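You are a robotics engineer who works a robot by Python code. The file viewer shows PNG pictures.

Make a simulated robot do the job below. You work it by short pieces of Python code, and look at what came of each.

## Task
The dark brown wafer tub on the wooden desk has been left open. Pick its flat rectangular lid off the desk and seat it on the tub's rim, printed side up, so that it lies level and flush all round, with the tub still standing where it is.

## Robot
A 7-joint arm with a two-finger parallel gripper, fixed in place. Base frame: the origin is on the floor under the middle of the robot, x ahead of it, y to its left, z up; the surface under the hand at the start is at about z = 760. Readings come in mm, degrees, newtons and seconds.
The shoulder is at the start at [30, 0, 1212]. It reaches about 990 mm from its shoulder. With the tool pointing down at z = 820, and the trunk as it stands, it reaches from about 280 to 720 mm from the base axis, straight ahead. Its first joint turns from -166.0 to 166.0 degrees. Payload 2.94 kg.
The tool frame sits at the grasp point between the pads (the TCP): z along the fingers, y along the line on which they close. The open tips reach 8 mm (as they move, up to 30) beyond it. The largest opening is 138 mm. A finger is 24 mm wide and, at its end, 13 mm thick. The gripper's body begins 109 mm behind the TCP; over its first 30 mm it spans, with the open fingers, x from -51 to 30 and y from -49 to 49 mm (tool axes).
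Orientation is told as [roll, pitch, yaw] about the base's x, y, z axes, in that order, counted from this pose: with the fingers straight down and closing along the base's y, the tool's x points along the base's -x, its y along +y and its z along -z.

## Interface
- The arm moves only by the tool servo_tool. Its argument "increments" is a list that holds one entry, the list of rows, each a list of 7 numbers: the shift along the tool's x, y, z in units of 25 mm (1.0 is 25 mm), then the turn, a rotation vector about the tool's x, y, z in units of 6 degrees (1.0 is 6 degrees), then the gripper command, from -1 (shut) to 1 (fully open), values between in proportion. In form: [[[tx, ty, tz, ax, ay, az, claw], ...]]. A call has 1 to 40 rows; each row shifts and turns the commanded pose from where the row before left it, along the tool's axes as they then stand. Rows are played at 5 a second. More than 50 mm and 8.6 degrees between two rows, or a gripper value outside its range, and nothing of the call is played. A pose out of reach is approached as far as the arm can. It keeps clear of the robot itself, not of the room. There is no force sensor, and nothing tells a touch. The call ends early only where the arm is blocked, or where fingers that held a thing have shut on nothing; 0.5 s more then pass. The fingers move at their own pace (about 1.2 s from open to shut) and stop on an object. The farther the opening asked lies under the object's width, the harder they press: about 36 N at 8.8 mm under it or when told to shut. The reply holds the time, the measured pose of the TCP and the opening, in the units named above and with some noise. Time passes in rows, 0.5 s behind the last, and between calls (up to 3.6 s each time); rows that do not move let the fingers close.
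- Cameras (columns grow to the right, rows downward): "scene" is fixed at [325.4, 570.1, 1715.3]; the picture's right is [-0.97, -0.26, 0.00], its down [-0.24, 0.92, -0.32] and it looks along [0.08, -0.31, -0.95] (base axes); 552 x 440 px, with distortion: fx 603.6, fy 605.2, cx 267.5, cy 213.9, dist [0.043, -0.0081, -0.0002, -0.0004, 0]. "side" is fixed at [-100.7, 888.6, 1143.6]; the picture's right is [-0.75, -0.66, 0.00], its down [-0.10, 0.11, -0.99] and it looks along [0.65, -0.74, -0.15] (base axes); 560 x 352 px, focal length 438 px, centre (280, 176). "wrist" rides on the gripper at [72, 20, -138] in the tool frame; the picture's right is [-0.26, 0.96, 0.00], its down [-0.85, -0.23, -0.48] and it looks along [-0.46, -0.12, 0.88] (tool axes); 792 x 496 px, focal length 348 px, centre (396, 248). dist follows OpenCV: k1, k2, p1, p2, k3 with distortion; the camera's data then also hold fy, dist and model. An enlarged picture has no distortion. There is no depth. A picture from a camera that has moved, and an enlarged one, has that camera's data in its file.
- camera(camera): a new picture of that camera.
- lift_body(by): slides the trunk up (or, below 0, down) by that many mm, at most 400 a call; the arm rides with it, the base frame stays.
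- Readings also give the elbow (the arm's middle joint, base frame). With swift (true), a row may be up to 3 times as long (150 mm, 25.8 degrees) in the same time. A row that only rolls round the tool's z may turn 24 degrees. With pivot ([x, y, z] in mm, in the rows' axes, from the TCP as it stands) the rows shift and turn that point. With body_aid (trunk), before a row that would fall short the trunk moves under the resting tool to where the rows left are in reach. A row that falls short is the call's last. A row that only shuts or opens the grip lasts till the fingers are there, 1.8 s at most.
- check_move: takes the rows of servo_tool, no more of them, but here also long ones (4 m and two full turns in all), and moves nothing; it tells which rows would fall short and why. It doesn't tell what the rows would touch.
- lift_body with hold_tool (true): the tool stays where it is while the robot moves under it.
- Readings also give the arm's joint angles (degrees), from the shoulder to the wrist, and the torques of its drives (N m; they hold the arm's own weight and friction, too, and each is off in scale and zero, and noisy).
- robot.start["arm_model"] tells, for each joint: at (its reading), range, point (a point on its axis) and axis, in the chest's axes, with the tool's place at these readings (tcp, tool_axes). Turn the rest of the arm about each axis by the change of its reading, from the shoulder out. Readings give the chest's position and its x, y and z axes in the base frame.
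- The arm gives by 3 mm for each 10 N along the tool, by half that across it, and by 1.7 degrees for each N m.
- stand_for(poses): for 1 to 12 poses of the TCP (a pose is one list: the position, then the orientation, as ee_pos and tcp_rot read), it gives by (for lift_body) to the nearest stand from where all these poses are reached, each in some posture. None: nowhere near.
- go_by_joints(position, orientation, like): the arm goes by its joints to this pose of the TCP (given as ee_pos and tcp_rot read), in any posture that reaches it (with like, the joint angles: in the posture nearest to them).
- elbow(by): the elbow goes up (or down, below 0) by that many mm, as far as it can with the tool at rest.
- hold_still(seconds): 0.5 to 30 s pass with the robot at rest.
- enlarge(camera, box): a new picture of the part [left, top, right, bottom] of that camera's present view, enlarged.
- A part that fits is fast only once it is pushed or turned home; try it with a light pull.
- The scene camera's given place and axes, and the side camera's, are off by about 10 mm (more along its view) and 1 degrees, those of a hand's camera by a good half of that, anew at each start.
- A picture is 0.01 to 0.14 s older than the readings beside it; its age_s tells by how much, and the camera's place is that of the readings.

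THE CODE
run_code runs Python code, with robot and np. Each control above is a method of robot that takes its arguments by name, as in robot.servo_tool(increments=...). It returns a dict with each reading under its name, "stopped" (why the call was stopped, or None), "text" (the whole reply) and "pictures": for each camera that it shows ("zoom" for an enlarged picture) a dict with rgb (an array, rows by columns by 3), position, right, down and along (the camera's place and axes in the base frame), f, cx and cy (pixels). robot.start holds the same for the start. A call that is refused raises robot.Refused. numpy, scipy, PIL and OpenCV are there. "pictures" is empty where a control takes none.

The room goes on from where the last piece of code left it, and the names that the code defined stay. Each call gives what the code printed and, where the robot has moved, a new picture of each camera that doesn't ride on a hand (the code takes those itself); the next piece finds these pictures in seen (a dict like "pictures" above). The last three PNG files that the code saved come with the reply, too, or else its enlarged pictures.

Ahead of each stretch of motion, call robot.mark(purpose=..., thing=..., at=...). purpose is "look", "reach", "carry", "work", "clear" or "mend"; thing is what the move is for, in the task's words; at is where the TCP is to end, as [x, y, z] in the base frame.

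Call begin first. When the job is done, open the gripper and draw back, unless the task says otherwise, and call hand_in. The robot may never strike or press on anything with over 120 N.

Request:
begin()

```text
The code runs in /workdir/runs/start0.
clock: 0.0
ee_pos: [418.9, 293.5, 1158.7]
tcp_rot: [0.0, 0.0, 0.0]
gripper_width: 138.1
joint angles: [-28.7, 19.8, 10.4, 94.2, -3.8, 66.4, 40.0]
joint torques: [0.36, -13.34, 0.17, -7.58, 0.06, -0.03, -0.23]
elbow: [160.8, 79.4, 1539.2]
trunk travel left (down, up): [-433.0, 21.0]
chest position: [0.3, 0.6, 1212.4]
chest axes: [[1.0, 0.0, 0.0], [0.0, 1.0, 0.0], [0.0, 0.0, 1.0]]
at 0 s; pictures: scene, side
```

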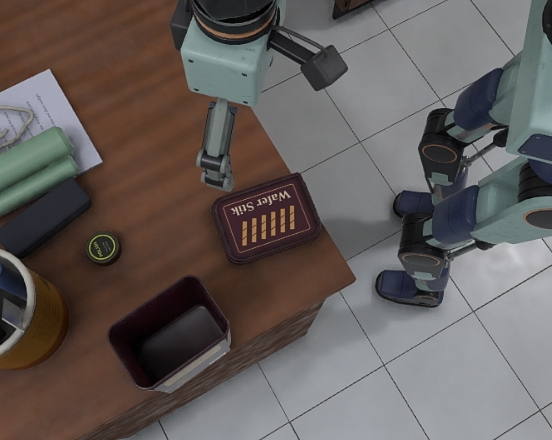

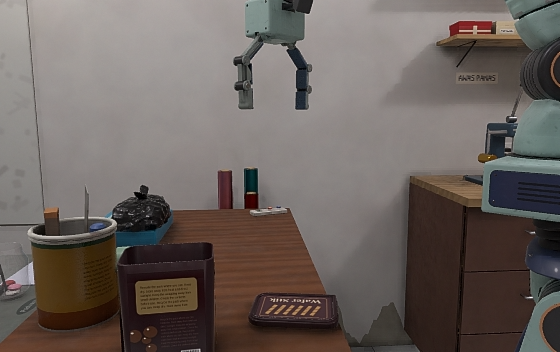

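```python
from PIL import Image
import json
print({k:v for k,v in robot.start.items() if k not in('pictures',)})
def save(p,name):
    Image.fromarray(np.asarray(p['rgb']).astype(np.uint8)).save(name)
def info(p): return {k:v for k,v in p.items() if k!='rgb'}
for k,p in robot.start['pictures'].items(): print(k,info(p))
z1=robot.enlarge(camera='scene',box=[200,160,335,275])['pictures']['zoom']; save(z1,'z1.png');print(info(z1),z1['rgb'].shape)
z2=robot.enlarge(camera='scene',box=[95,265,245,405])['pictures']['zoom']; save(z2,'z2.png');print(info(z2),z2['rgb'].shape)
w0=robot.camera(camera='wrist')['pictures']['wrist']; save(w0,'w0.png');print(info(w0))
```

```text
{'stopped': None, 'text': 'clock: 0.0\nee_pos: [418.9, 293.5, 1158.7]\ntcp_rot: [0.0, 0.0, 0.0]\ngripper_width: 138.1\njoint angles: [-28.7, 19.8, 10.4, 94.2, -3.8, 66.4, 40.0]\njoint torques: [0.36, -13.34, 0.17, -7.58, 0.06, -0.03, -0.23]\nelbow: [160.8, 79.4, 1539.2]\ntrunk travel left (down, up): [-433.0, 21.0]\nchest position: [0.3, 0.6, 1212.4]\nchest axes: [[1.0, 0.0, 0.0], [0.0, 1.0, 0.0], [0.0, 0.0, 1.0]]', 'clock': 0.0, 'ee_pos': [418.9, 293.5, 1158.7], 'tcp_rot': [0.0, 0.0, 0.0], 'gripper_width': 138.1, 'joint angles': [-28.7, 19.8, 10.4, 94.2, -3.8, 66.4, 40.0], 'joint torques': [0.36, -13.34, 0.17, -7.58, 0.06, -0.03, -0.23], 'elbow': [160.8, 79.4, 1539.2], 'trunk travel left (down, up)': [-433.0, 21.0], 'chest position': [0.3, 0.6, 1212.4], 'chest axes': [[1.0, 0.0, 0.0], [0.0, 1.0, 0.0], [0.0, 0.0, 1.0]], 'arm_model': {'at': [-28.66, 19.75, 10.41, 94.19, -3.83, 66.4, 40.02], 'range': [[-164.0, 164.0], [-84.0, 118.0], [-147.0, 147.0], [2.0, 147.0], [-164.0, 164.0], [-115.0, 115.0], [-172.0, 172.0]], 'point': [[30.0, 0.0, -140.0], [30.0, 0.0, 0.0], [62.0, 17.5, 101.6], [161.6, 79.0, 327.4], [252.1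, 152.0, 313.9], [419.2, 292.2, 218.6], [419.2, 292.2, 148.6]], 'axis': [[0.0, 0.0, -1.0], [-0.4796, 0.8775, 0.0], [0.2965, 0.1621, 0.9412], [-0.621, 0.7814, 0.0611], [0.702, 0.5891, -0.4002], [-0.6429, 0.766, -0.0001], [0.0002, 0.0, -1.0]], 'slides': [False, False, False, False, False, False, False], 'tcp': [419.3, 292.2, -53.4], 'tool_axes': [[-1.0, 0.0003, -0.0002], [0.0003, 1.0, 0.0], [0.0002, 0.0, -1.0]]}}
scene {'position': array([ 325.4,  570.1, 1715.3]), 'right': array([-0.9664, -0.2569,  0.    ]), 'down': array([-0.2432,  0.9151, -0.3217]), 'along': array([ 0.0826, -0.3109, -0.9468]), 'f': 603.6, 'cx': 267.5, 'cy': 213.9, 'fy': 605.2, 'dist': array([ 0.043 , -0.0081, -0.0002, -0.0004,  0.    ]), 'model': 'radial', 'age_s': 0.056}
wrist {'position': array([ 346.1,  310.9, 1297.9]), 'right': array([2.616e-01, 9.652e-01, 1.000e-04]), 'down': array([ 0.8483, -0.23  ,  0.4769]), 'along': array([ 0.4603, -0.1247, -0.879 ]), 'f': 348.3, 'cx': 396.0, 'cy': 248.0, 'age_s': 0.046}
side {'position': array([-100.7,  888.6, 1143.6]), 'right': array([-0.7531, -0.6579,  0.    ]), 'down': array([-0.0997,  0.1142, -0.9884]), 'along': array([ 0.6503, -0.7444, -0.1516]), 'f': 438.2, 'cx': 280.0, 'cy': 176.0, 'age_s': 0.065}
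{'position': array([ 325.4,  570.1, 1715.3]), 'right': array([-0.9664, -0.2569,  0.    ]), 'down': array([-0.2432,  0.9151, -0.3217]), 'along': array([ 0.0826, -0.3109, -0.9468]), 'f': 2331.6, 'cx': 275.9, 'cy': 207.5, 'age_s': 0.056} (443, 552, 3)
{'position': array([ 325.4,  570.1, 1715.3]), 'right': array([-0.9664, -0.2569,  0.    ]), 'down': array([-0.2432,  0.9151, -0.3217]), 'along': array([ 0.0826, -0.3109, -0.9468]), 'f': 1922.1, 'cx': 585.0, 'cy': -161.7, 'age_s': 0.056} (443, 552, 3)
{'position': array([ 346.1,  310.9, 1297.9]), 'right': array([2.616e-01, 9.652e-01, 1.000e-04]), 'down': array([ 0.8483, -0.23  ,  0.4769]), 'along': array([ 0.4603, -0.1247, -0.879 ]), 'f': 348.3, 'cx': 396.0, 'cy': 248.0, 'age_s': 0.046}
at 0 s; pictures: z1.png, z2.png, w0.png
```

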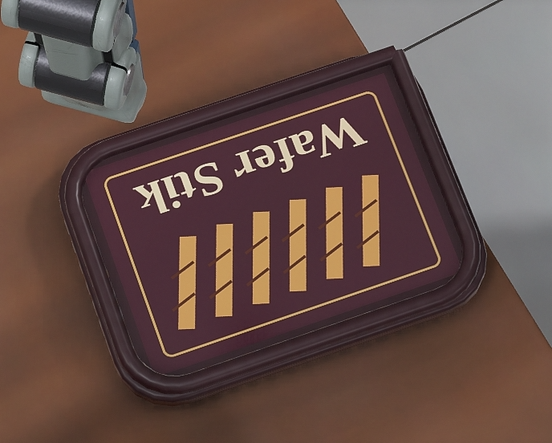

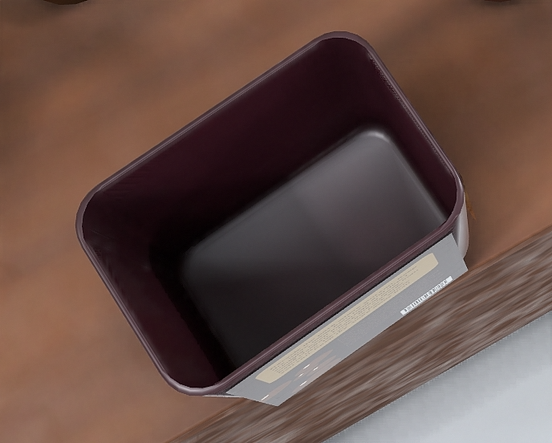

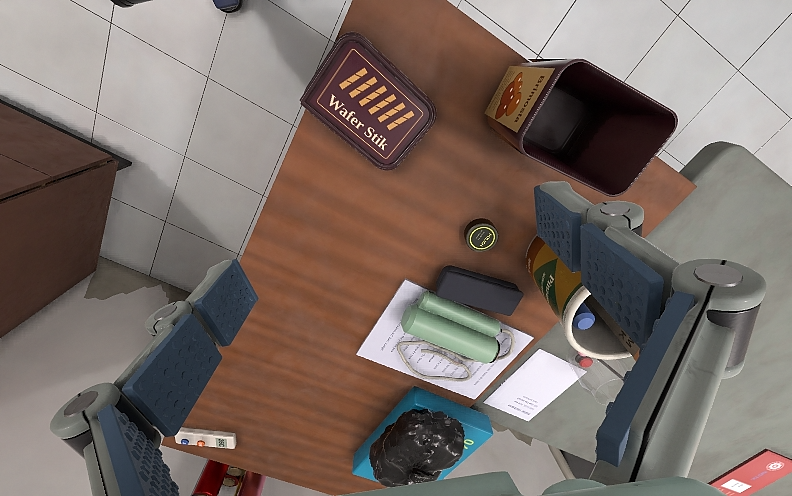

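```python
def zoom(cam,box,name=None):
    z=robot.enlarge(camera=cam,box=box)['pictures']['zoom']
    if name: save(z,name)
    print(name,info(z),z['rgb'].shape)
    return z
wl=zoom('wrist',[285,20,455,180],'wl.png')
wt=zoom('wrist',[475,45,695,205],'wt.png')
sl=zoom('side',[240,275,350,345],'sl.png')
```

```text
wl.png {'position': array([ 346.1,  310.9, 1297.9]), 'right': array([2.616e-01, 9.652e-01, 1.000e-04]), 'down': array([ 0.8483, -0.23  ,  0.4769]), 'along': array([ 0.4603, -0.1247, -0.879 ]), 'f': 1079.8, 'cx': 476.6, 'cy': 706.8, 'age_s': 0.046} (496, 792, 3)
wt.png {'position': array([ 346.1,  310.9, 1297.9]), 'right': array([2.616e-01, 9.652e-01, 1.000e-04]), 'down': array([ 0.8483, -0.23  ,  0.4769]), 'along': array([ 0.4603, -0.1247, -0.879 ]), 'f': 1079.8, 'cx': -189.9, 'cy': 629.3, 'age_s': 0.046} (496, 792, 3)
sl.png {'position': array([-100.7,  888.6, 1143.6]), 'right': array([-0.7531, -0.6579,  0.    ]), 'down': array([-0.0997,  0.1142, -0.9884]), 'along': array([ 0.6503, -0.7444, -0.1516]), 'f': 2203.6, 'cx': 204.6, 'cy': -497.8, 'age_s': 0.065} (352, 560, 3)
at 0 s; pictures: wl.png, wt.png, sl.png
```

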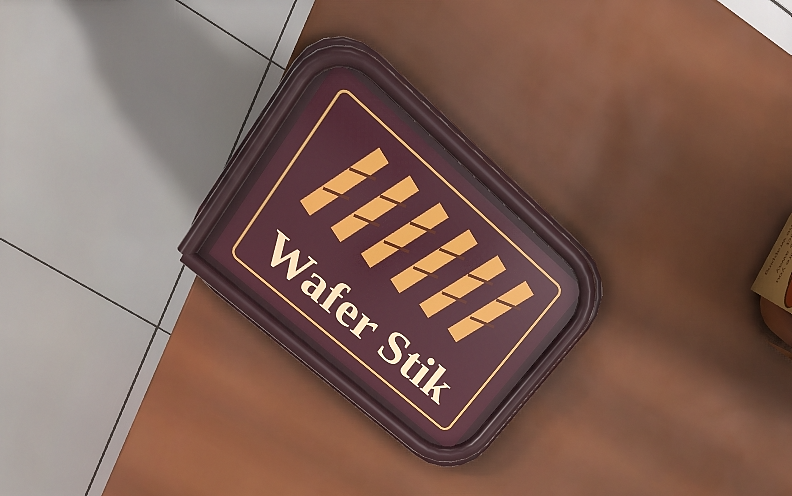

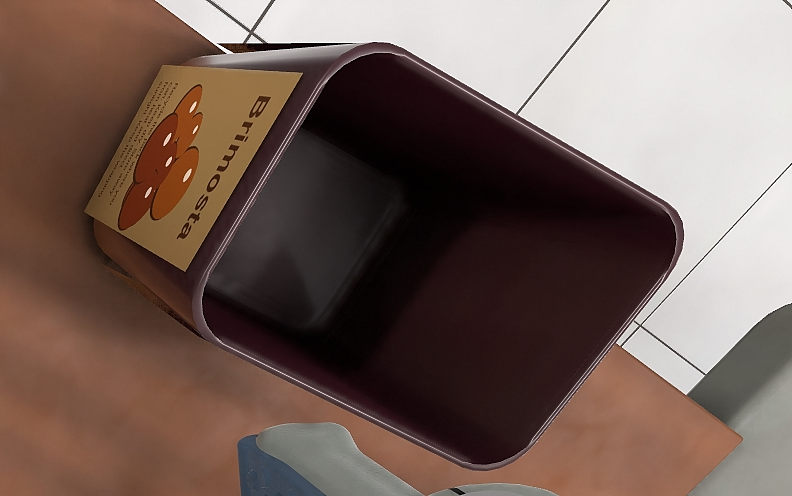

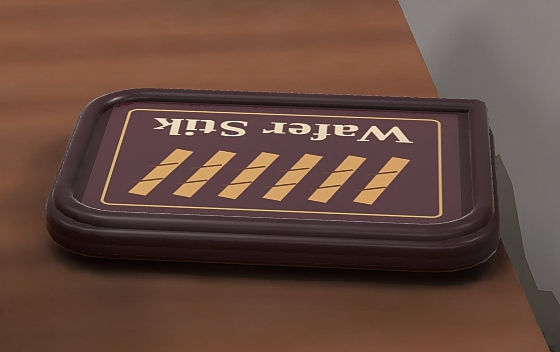

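```python
st=zoom('side',[100,230,230,352],'st.png')
c1=zoom('scene',[260,160,335,235],'c1.png')
st2=zoom('side',[110,230,222,290],'st2.png')
```

```text
st.png {'position': array([-100.7,  888.6, 1143.6]), 'right': array([-0.7531, -0.6579,  0.    ]), 'down': array([-0.0997,  0.1142, -0.9884]), 'along': array([ 0.6503, -0.7444, -0.1516]), 'f': 1264.3, 'cx': 611.8, 'cy': -155.8, 'age_s': 0.065} (352, 560, 3)
c1.png {'position': array([ 325.4,  570.1, 1715.3]), 'right': array([-0.9664, -0.2569,  0.    ]), 'down': array([-0.2432,  0.9151, -0.3217]), 'along': array([ 0.0826, -0.3109, -0.9468]), 'f': 3576.1, 'cx': 98.3, 'cy': 318.2, 'age_s': 0.056} (443, 552, 3)
st2.png {'position': array([-100.7,  888.6, 1143.6]), 'right': array([-0.7531, -0.6579,  0.    ]), 'down': array([-0.0997,  0.1142, -0.9884]), 'along': array([ 0.6503, -0.7444, -0.1516]), 'f': 2191.0, 'cx': 850.0, 'cy': -244.0, 'age_s': 0.065} (352, 560, 3)
at 0 s; pictures: st.png, c1.png, st2.png
```

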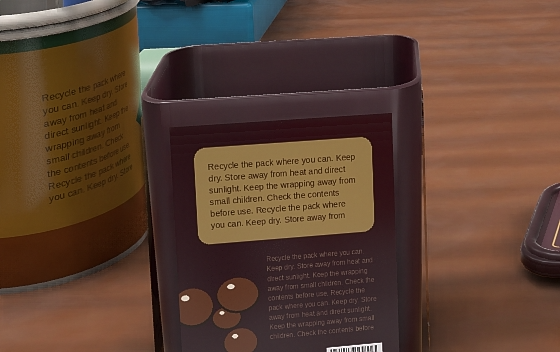

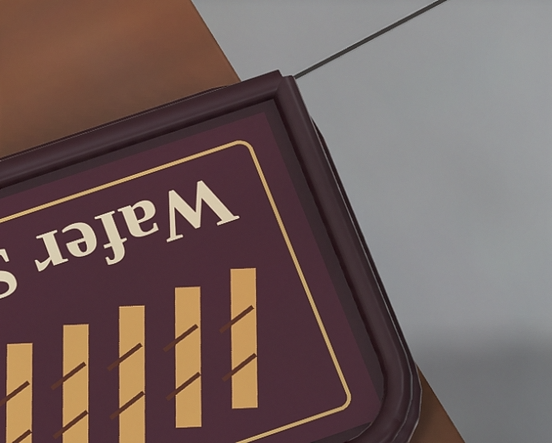

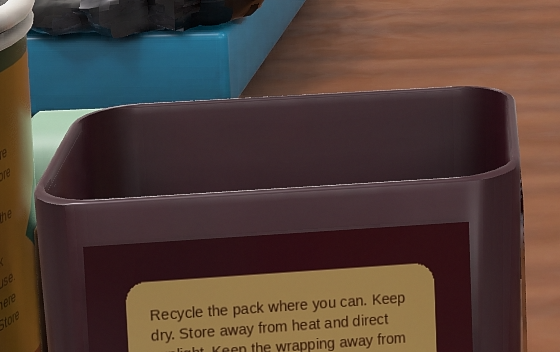

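```python
import cv2
from scipy.spatial.transform import Rotation as Rot
from scipy.optimize import least_squares
def ray(p,u,v):
    d=np.array(p['along'])+np.array(p['right'])*(u-p['cx'])/p['f']+np.array(p['down'])*(v-p['cy'])/p.get('fy',p['f'])
    return np.array(p['position'],float),d/np.linalg.norm(d)
def onz(p,u,v,z):
    o,d=ray(p,u,v); return o+d*(z-o[2])/d[2]
def proj(p,X):
    X=np.atleast_2d(X)-p['position']
    z=X@p['along']
    return np.c_[p['cx']+p['f']*(X@p['right'])/z,p['cy']+p.get('fy',p['f'])*(X@p['down'])/z]
def tri(obs):
    A=np.zeros((3,3));b=np.zeros(3)
    for p,u,v in obs:
        o,d=ray(p,u,v);M=np.eye(3)-np.outer(d,d);A+=M;b+=M@o
    X=np.linalg.solve(A,b)
    return X,[np.linalg.norm(np.cross(X-ray(p,u,v)[0],ray(p,u,v)[1])) for p,u,v in obs]
np.set_printoptions(precision=1,suppress=True)
# gold frame corners
for a,b,c in [((373,93),(234,253),(438,121)),((106,180),(448,430),(132,111)),((167,355),(561,284),(102,202)),((440,261),(344,90),(440,216))]:
    print(tri([(z1,*a),(wl,*b),(sl,*c)]), onz(z1,*a,775),onz(wl,*b,775),onz(sl,*c,775))
# tub rim corners
for a,b,c in [((352,35),(203,330),(505,92)),((78,218),(505,468),(90,110)),((180,390),(682,225),(42,198)),((463,205),(370,43),(512,170))]:
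    print(tri([(z2,*a),(wt,*b),(st2,*c)]))
```

```text
(array([376.3, 193.9, 763.9]), [np.float64(4.883355708191811), np.float64(8.89708253121861), np.float64(4.1203409992839015)]) [380.2 199.9 775. ] [367.9 192.3 775. ] [365.3 216.9 775. ]
(array([479.5, 263.8, 760.5]), [np.float64(3.655275640392808), np.float64(6.954488293281983), np.float64(3.798679860707839)]) [480.8 268.  775. ] [469.3 263.2 775. ] [461.4 288.7 775. ]
(array([429.8, 333.4, 763.3]), [np.float64(6.1727871083685555), np.float64(9.286138731073535), np.float64(3.7658578954415045)]) [434.6 335.8 775. ] [419.  330.9 775. ] [416.9 352.1 775. ]
(array([328.4, 262.3, 765.2]), [np.float64(6.037497298071889), np.float64(8.94765834191923), np.float64(3.1608527942748004)]) [334.3 266.6 775. ] [320.5 260.1 775. ] [319.3 281.  775. ]
(array([467.4, 419.3, 915.8]), [np.float64(1.2582092423809796), np.float64(1.2724705613515839), np.float64(0.7256558129882029)])
(array([551.8, 523.7, 916.1]), [np.float64(3.782917951594436), np.float64(3.758953484460665), np.float64(1.990688084480695)])
(array([483.5, 578. , 916.8]), [np.float64(8.728510445324517), np.float64(9.459365937950537), np.float64(2.369323373767072)])
(array([396.5, 476.3, 919.4]), [np.float64(5.980428714006286), np.float64(5.458203162981167), np.float64(0.8761891281923785)])
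at 0 s; pictures: none, as the robot has not moved
```

```python
np.set_printoptions(precision=4,suppress=True)
for i in range(4):
    r=robot.camera(camera='wrist'); print({k:v for k,v in r.items() if k not in('pictures','text')}); print(info(r['pictures']['wrist']))
print(r['text'])
fL=zoom('wrist',[150,245,280,365],'fL.png')
fR=zoom('wrist',[510,165,640,285],'fR.png')
sg=zoom('side',[215,0,335,120],'sg.png')
```

```text
{'stopped': None, 'taken': ''}
{'position': array([ 346.1,  310.9, 1297.9]), 'right': array([0.2616, 0.9652, 0.0001]), 'down': array([ 0.8483, -0.23  ,  0.4769]), 'along': array([ 0.4603, -0.1247, -0.879 ]), 'f': 348.3, 'cx': 396.0, 'cy': 248.0, 'age_s': 0.046}
{'stopped': None, 'taken': ''}
{'position': array([ 346.1,  310.9, 1297.9]), 'right': array([0.2616, 0.9652, 0.0001]), 'down': array([ 0.8483, -0.23  ,  0.4769]), 'along': array([ 0.4603, -0.1247, -0.879 ]), 'f': 348.3, 'cx': 396.0, 'cy': 248.0, 'age_s': 0.046}
{'stopped': None, 'taken': ''}
{'position': array([ 346.1,  310.9, 1297.9]), 'right': array([0.2616, 0.9652, 0.0001]), 'down': array([ 0.8483, -0.23  ,  0.4769]), 'along': array([ 0.4603, -0.1247, -0.879 ]), 'f': 348.3, 'cx': 396.0, 'cy': 248.0, 'age_s': 0.046}
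{'stopped': None, 'taken': ''}
{'position': array([ 346.1,  310.9, 1297.9]), 'right': array([0.2616, 0.9652, 0.0001]), 'down': array([ 0.8483, -0.23  ,  0.4769]), 'along': array([ 0.4603, -0.1247, -0.879 ]), 'f': 348.3, 'cx': 396.0, 'cy': 248.0, 'age_s': 0.046}
taken
fL.png {'position': array([ 346.1,  310.9, 1297.9]), 'right': array([0.2616, 0.9652, 0.0001]), 'down': array([ 0.8483, -0.23  ,  0.4769]), 'along': array([ 0.4603, -0.1247, -0.879 ]), 'f': 1439.7, 'cx': 1144.1, 'cy': 12.4, 'age_s': 0.046} (496, 792, 3)
fR.png {'position': array([ 346.1,  310.9, 1297.9]), 'right': array([0.2616, 0.9652, 0.0001]), 'down': array([ 0.8483, -0.23  ,  0.4769]), 'along': array([ 0.4603, -0.1247, -0.879 ]), 'f': 1439.7, 'cx': -343.9, 'cy': 343.1, 'age_s': 0.046} (496, 792, 3)
sg.png {'position': array([-100.7,  888.6, 1143.6]), 'right': array([-0.7531, -0.6579,  0.    ]), 'down': array([-0.0997,  0.1142, -0.9884]), 'along': array([ 0.6503, -0.7444, -0.1516]), 'f': 1285.4, 'cx': 294.7, 'cy': 516.3, 'age_s': 0.065} (352, 560, 3)
at 0 s; pictures: fL.png, fR.png, sg.png
```

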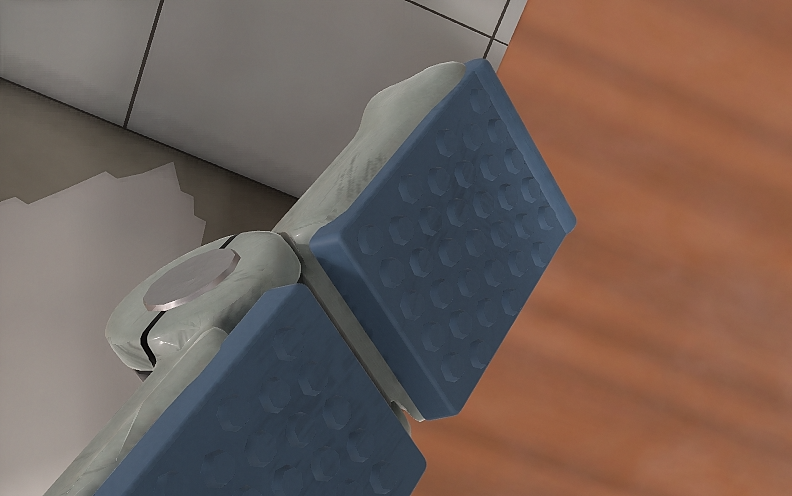

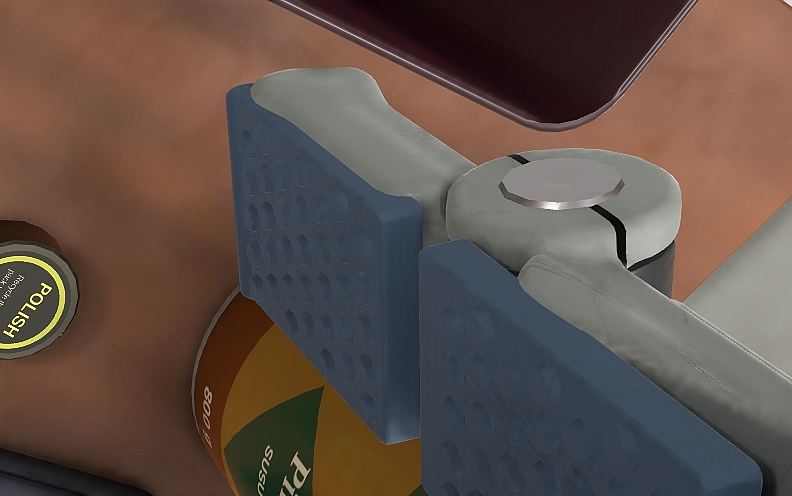

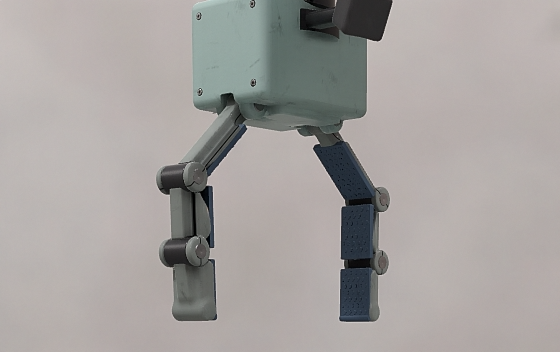

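```python
np.set_printoptions(precision=2,suppress=True)
R0=np.diag([-1.,1,-1])
def Rtool(rpy): return Rot.from_euler('xyz',rpy,degrees=True).as_matrix()@R0
cur=dict(robot.start)
P0=np.array(cur['ee_pos']);
def on_plane(p,u,v,pt,n):
    o,d=ray(p,u,v); return o+d*((np.array(pt)-o)@n)/(d@n)
for p,pts,s in [(fL,[(485,59),(577,222),(459,414),(338,236)],-1),(fR,[(228,93),(241,291),(386,443),(385,222)],1)]:
    for q in pts:
        X=on_plane(p,*q,P0+[0,s*69,0],np.array([0,1.,0])); print(s,q,R0.T@(X-P0))
for s in(1,-1):
    for x in (12,-12):
        X=P0+R0@np.array([x,s*69,8]); print(s,x,proj(sg,X),proj(z1,X))
def rows_to(p0,Ra,p1,Rb,g0,g1=None,n=None,step=35,astep=6,ease=True):
    p0=np.array(p0,float);p1=np.array(p1,float)
    rv=Rot.from_matrix(Ra.T@Rb).as_rotvec()
    if n is None: n=max(1,int(np.ceil(max(np.linalg.norm(p1-p0)/step,np.degrees(np.linalg.norm(rv))/astep)*(1.4 if ease else 1))))
    if g1 is None:g1=g0
    t=np.arange(n+1)/n
    s=(3*t**2-2*t**3) if ease else t
    rows=[]
    for i in range(n):
        Ri=Ra@Rot.from_rotvec(rv*s[i]).as_matrix()
        rows.append([*(Ri.T@((p1-p0)*(s[i+1]-s[i]))/25),*(np.degrees(rv)*(s[i+1]-s[i])/6),g0+(g1-g0)*s[i+1]])
    return [[float(v) for v in r] for r in rows]
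rows=rows_to(P0,Rtool([0,0,0]),[400,262,780],Rtool([0,0,34]),1,n=14)+rows_to([400,262,780],Rtool([0,0,34]),[420,320,990],Rtool([0,0,40]),1,n=8)+rows_to([420,320,990],Rtool([0,0,40]),[475,499,990],Rtool([0,0,50]),1,n=8)+rows_to([475,499,990],Rtool([0,0,50]),[475,499,910],Rtool([0,0,50]),1,n=4)
print(robot.check_move(increments=[rows])['text'])
```

```text
-1 (485, 59) [ 17.41 -69.    -9.21]
-1 (577, 222) [ -4.35 -69.    -9.27]
-1 (459, 414) [ -3.51 -69.   -39.76]
-1 (338, 236) [ 17.87 -69.   -39.96]
1 (228, 93) [ 0.78 69.   26.97]
1 (241, 291) [-27.48  69.    28.51]
1 (386, 443) [-23.66  69.   -14.02]
1 (385, 222) [  2.61  69.   -15.48]
1 12 [[230.22 306.35]] [[178.03  99.11]]
1 -12 [[200.03 306.62]] [[89.38 77.07]]
-1 12 [[380.   307.94]] [[ 311.92 -347.59]]
-1 -12 [[350.72 308.15]] [[ 228.71 -366.81]]
every row is in reach
at 0 s; pictures: scene, side
```

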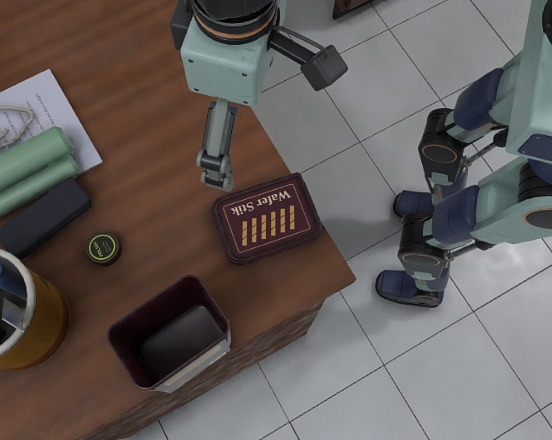

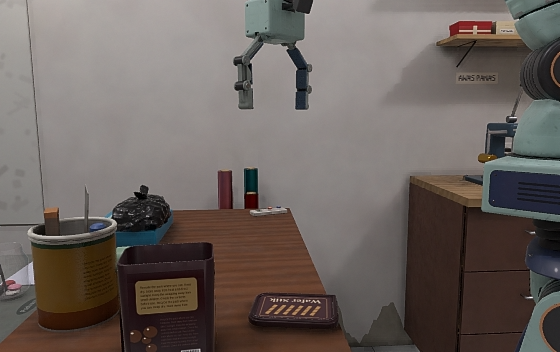

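```python
import pickle,time
SZ={'wrist':(792,496,348.3,396,248),'side':(560,352,438.2,280,176),'scene':(552,440,603.6,267.5,213.9)}
def mosaic(cam,s=3,box=None):
    W,H,f,cx,cy=SZ[cam]
    if box is None: box=[0,0,W,H]
    l,t,r,b=box
    tw,th=W/s,H/s
    nx=max(1,int(np.ceil((r-l-4)/(tw-4))));ny=max(1,int(np.ceil((b-t-4)/(th-4))))
    F=f*s;CX=(cx-l)*s;CY=(cy-t)*s
    out=np.zeros((int((b-t)*s),int((r-l)*s),3),np.float32);wt_=np.zeros(out.shape[:2],np.float32)
    for y in (np.linspace(t,b-th,ny) if ny>1 else [min(max((t+b-th)/2,0),H-th)]):
        for x in (np.linspace(l,r-tw,nx) if nx>1 else [min(max((l+r-tw)/2,0),W-tw)]):
            z=robot.enlarge(camera=cam,box=[int(round(x)),int(round(y)),min(W,int(round(x))+int(round(tw))),min(H,int(round(y))+int(round(th)))])['pictures']['zoom']
            k=F/z['f']
            # pixel centres at index+0.5
            M=np.array([[k,0,CX-k*z['cx']+0.5*k-0.5],[0,k,CY-k*z['cy']+0.5*k-0.5]])
            im=np.asarray(z['rgb']).astype(np.float32)
            m=np.zeros(im.shape[:2],np.float32);m[2:-2,2:-2]=1
            mm=cv2.warpAffine(m,M,out.shape[1::-1])
            out+=cv2.warpAffine(im,M,out.shape[1::-1],flags=cv2.INTER_CUBIC,borderMode=cv2.BORDER_REPLICATE)*mm[...,None];wt_+=mm
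    p={k:z[k] for k in('position','right','down','along')}
    p.update(f=F,cx=CX-0.5,cy=CY-0.5,rgb=np.clip(out/np.maximum(wt_,1e-6)[...,None],0,255).astype(np.uint8),cam=cam,ee=np.array(cur['ee_pos']),rot=np.array(cur['tcp_rot']),gw=cur['gripper_width'],q=cur['joint angles'],chest=cur['chest position'])
    return p
t=time.time()
W0=mosaic('wrist',3);SC0=mosaic('scene',4);SD0=mosaic('side',4,[0,0,420,352])
print(time.time()-t)
save(W0,'W0.png');save(SC0,'SC0.png');save(SD0,'SD0.png')
```

```text
61.74942088127136
at 0 s; pictures: SD0.png
```

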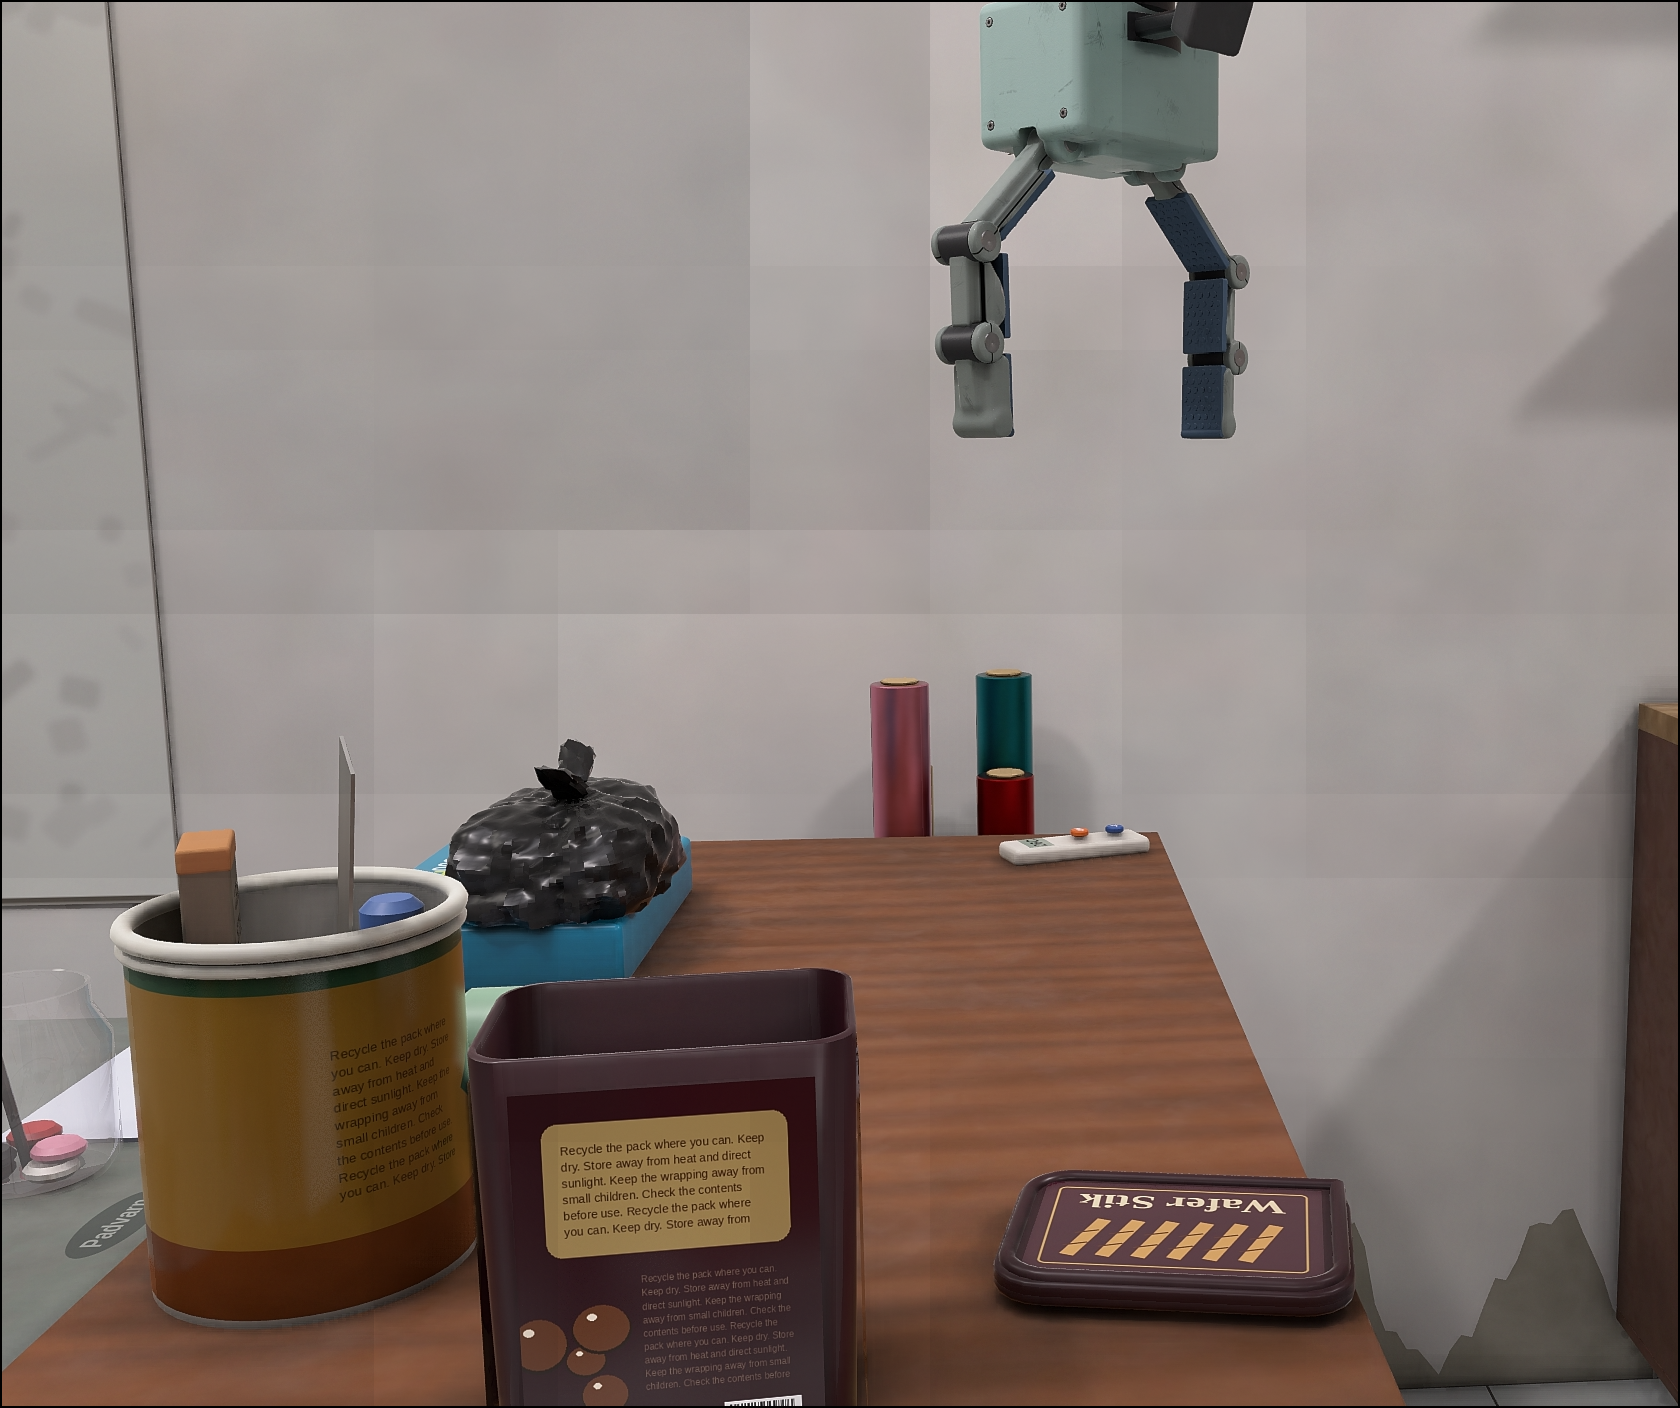

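View /workdir/runs/start0/W0.png

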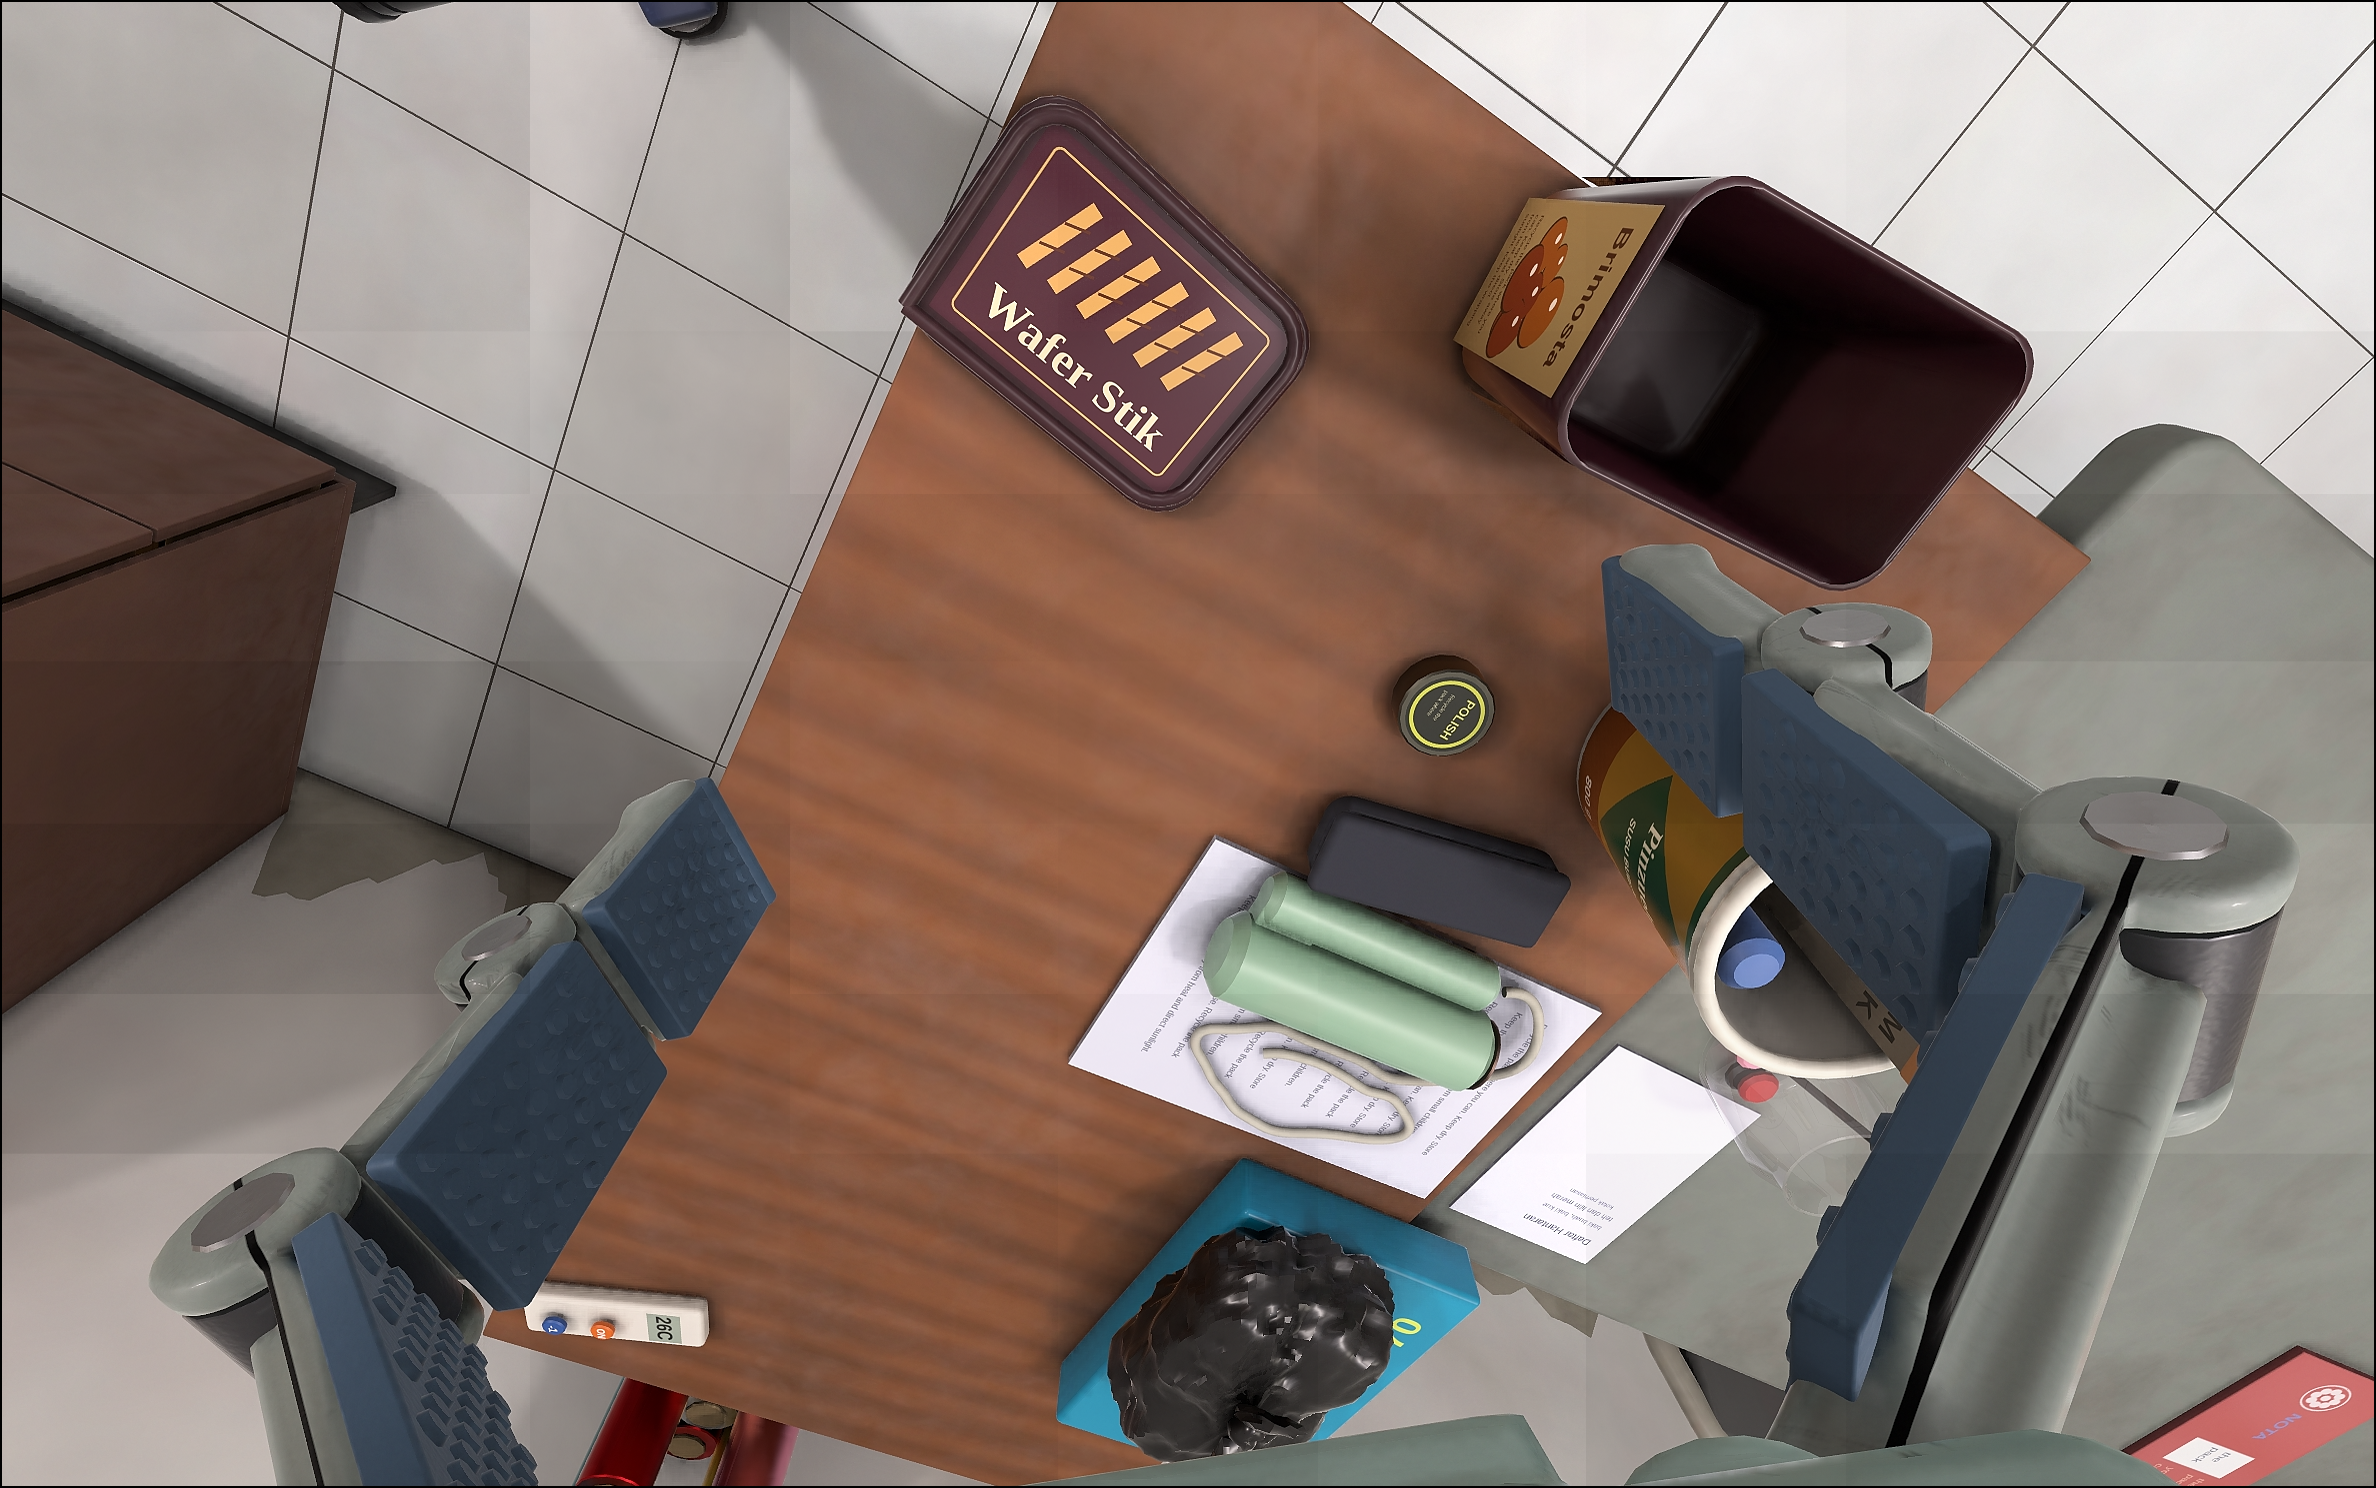

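View /workdir/runs/start0/SC0.png

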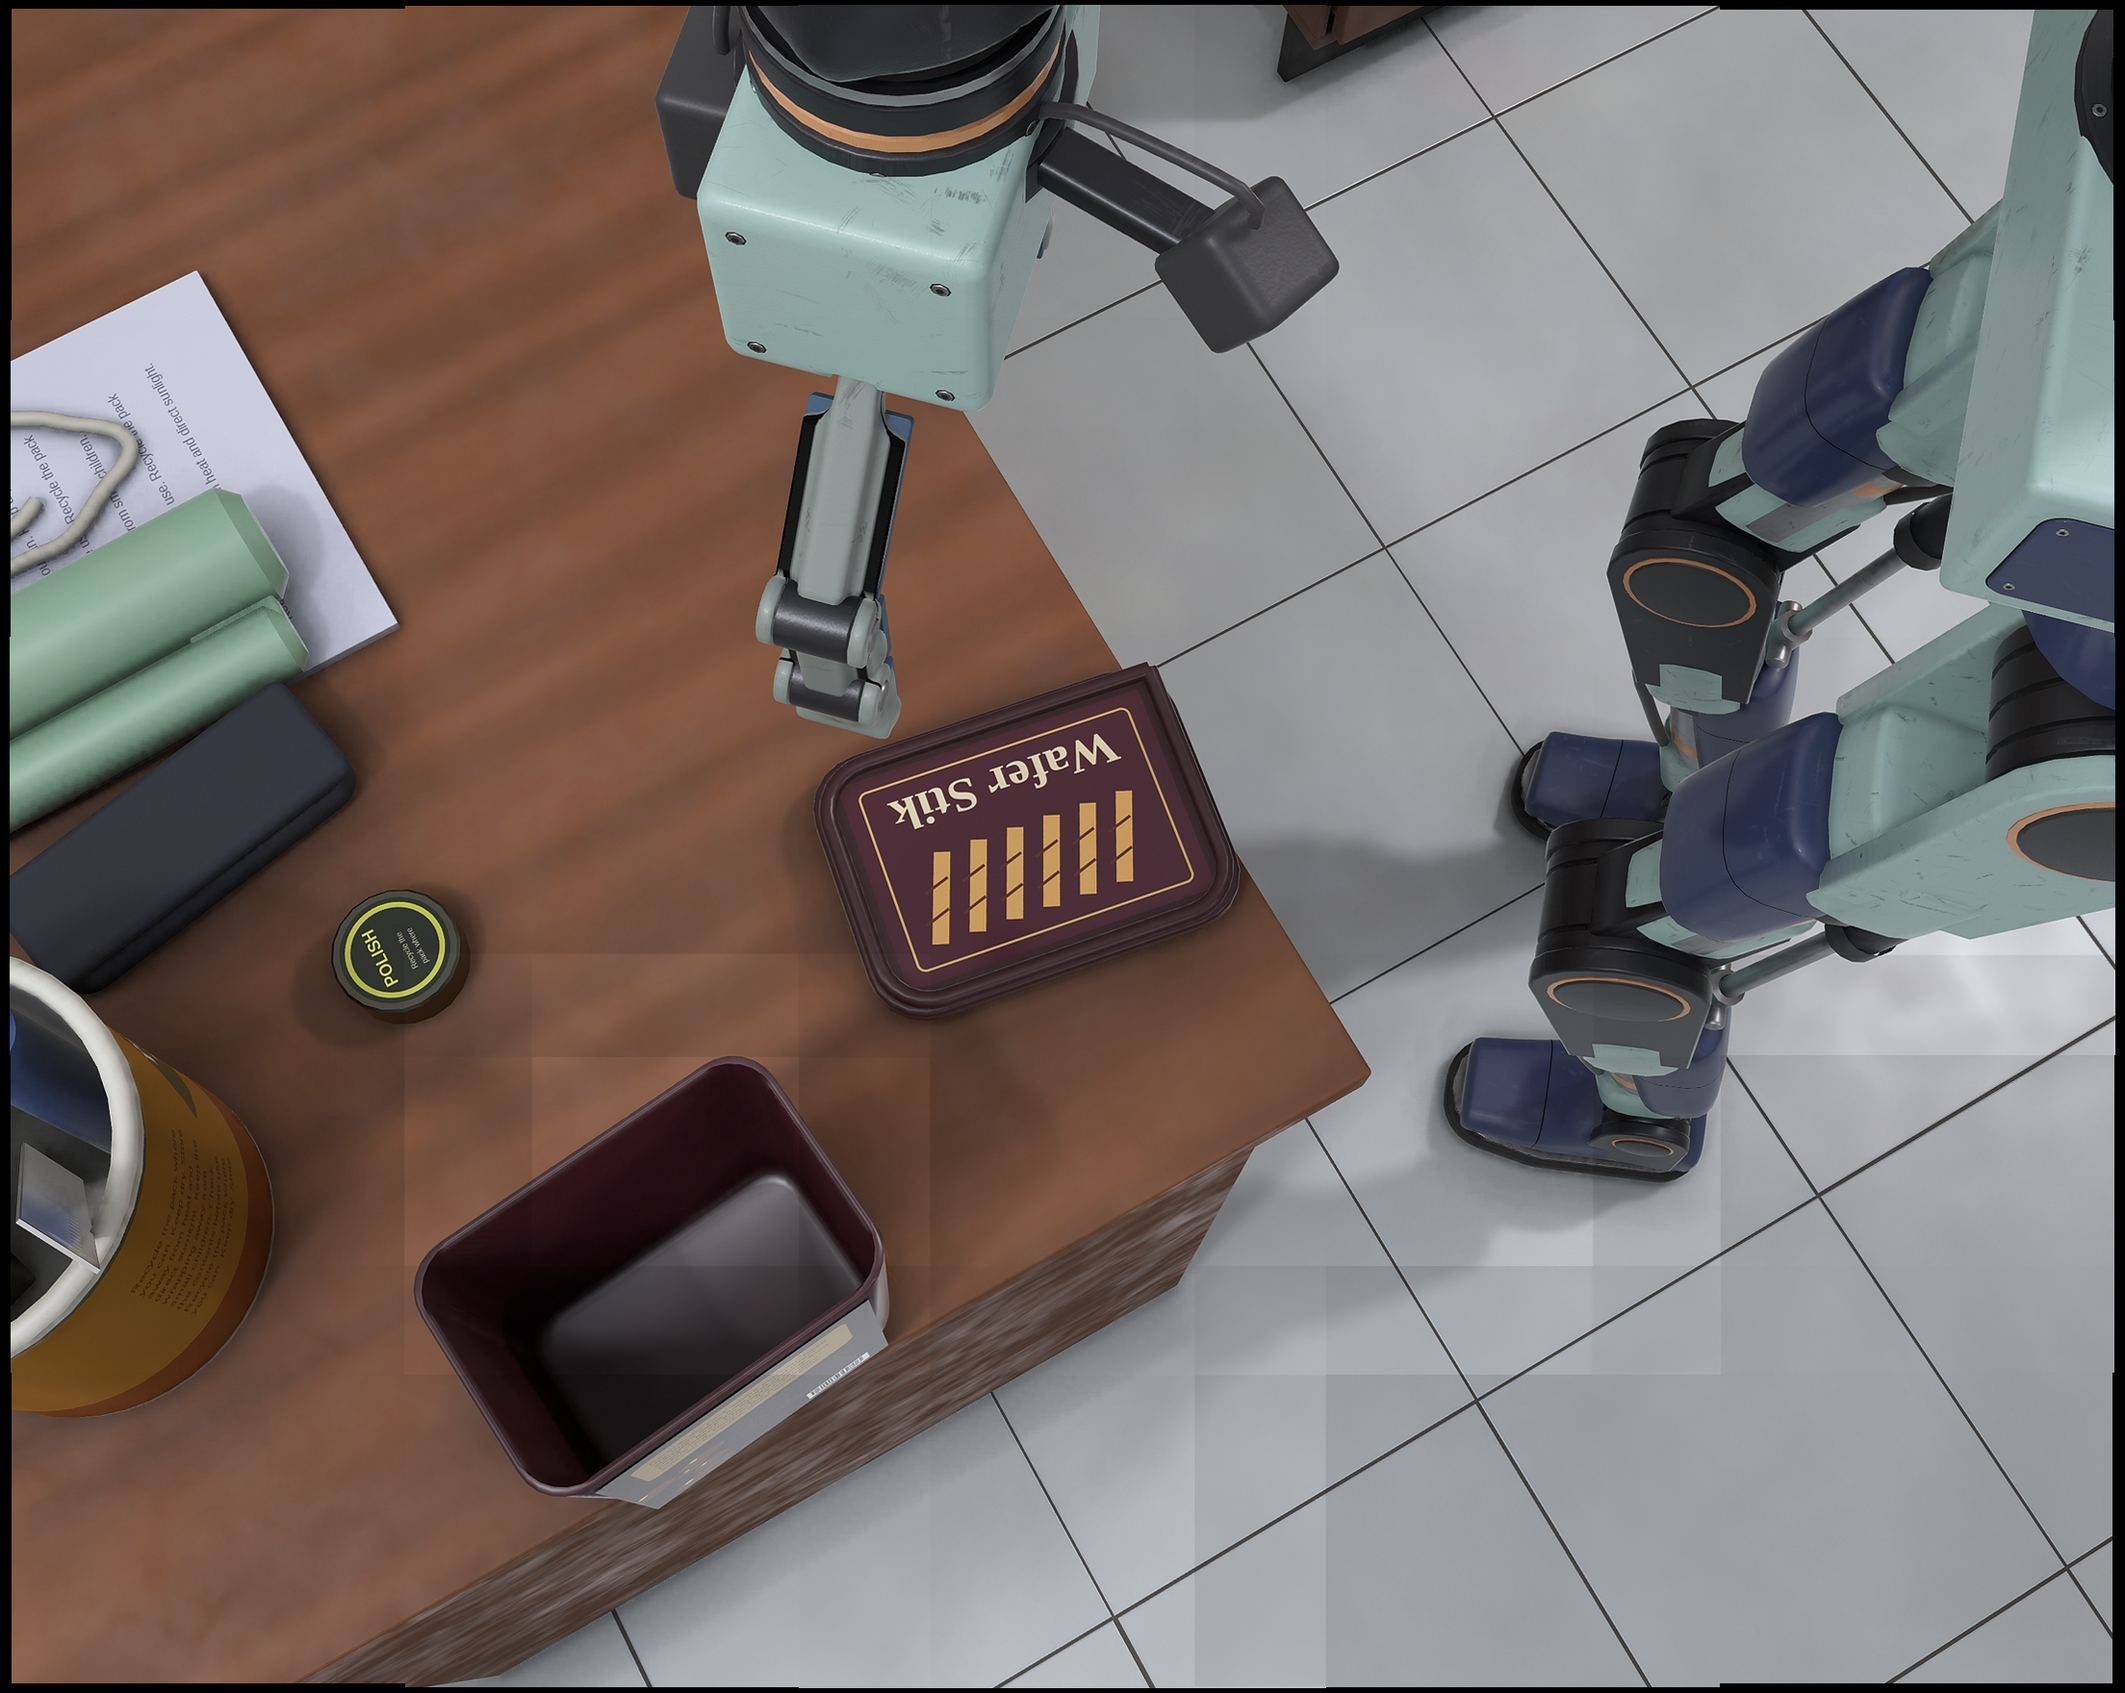

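```python
cmdP=P0.copy();cmdR=Rtool([0,0,0]);cmdG=1.0
LOG=[]
def show(r): print({k:r[k] for k in('clock','ee_pos','tcp_rot','gripper_width','joint angles','joint torques','chest position','stopped')})
def go(p,rpy,g=None,**kw):
    global cmdP,cmdR,cmdG,cur
    if g is None:g=cmdG
    Rb=Rtool(rpy) if np.ndim(rpy)==1 else rpy
    rows=rows_to(cmdP,cmdR,p,Rb,cmdG,g,**kw)
    r=robot.servo_tool(increments=[rows])
    cmdP=np.array(p,float);cmdR=Rb;cmdG=g;cur=r;LOG.append((cmdP.copy(),cmdR.copy(),{k:v for k,v in r.items() if k!='pictures'}))
    show(r);return r
robot.mark(purpose='reach',thing='the flat rectangular lid',at=[403,268,840])
r=go([403,268,840],[0,0,34])
print(r['text'])
W1=mosaic('wrist',3);save(W1,'W1.png');print(info(W1))
```

```text
{'clock': 3.0, 'ee_pos': [403.4, 267.5, 840.0], 'tcp_rot': [-0.2, 0.0, 34.0], 'gripper_width': 138.1, 'joint angles': [-28.0, 49.4, 9.3, 108.8, -18.3, 23.3, 16.9], 'joint torques': [0.23, -16.16, 0.55, -3.98, 0.02, -0.17, -0.14], 'chest position': [0.2, 0.7, 1212.4], 'stopped': None}
clock: 3.0
ee_pos: [403.4, 267.5, 840.0]
tcp_rot: [-0.2, 0.0, 34.0]
gripper_width: 138.1
joint angles: [-28.0, 49.4, 9.3, 108.8, -18.3, 23.3, 16.9]
joint torques: [0.23, -16.16, 0.55, -3.98, 0.02, -0.17, -0.14]
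elbow: [286.6, 142.5, 1419.9]
joints allow a turn about the tool's z of: [220.0, -230.0]
trunk travel left (down, up): [-433.0, 21.0]
chest position: [0.2, 0.7, 1212.4]
chest axes: [[1.0, 0.0, 0.0001], [0.0, 1.0, -0.0001], [-0.0001, 0.0001, 1.0]]
{'position': array([330.5, 241.5, 980.2]), 'right': array([-0.32,  0.95, -0.  ]), 'down': array([0.83, 0.28, 0.48]), 'along': array([ 0.45,  0.15, -0.88]), 'f': 1044.9, 'cx': 1187.5, 'cy': 743.5, 'cam': 'wrist', 'ee': array([403.4, 267.5, 840. ]), 'rot': array([-0.2,  0. , 34. ]), 'gw': 138.1, 'q': [-28.0, 49.4, 9.3, 108.8, -18.3, 23.3, 16.9], 'chest': [0.2, 0.7, 1212.4]}
at 3 s; pictures: scene, side
```

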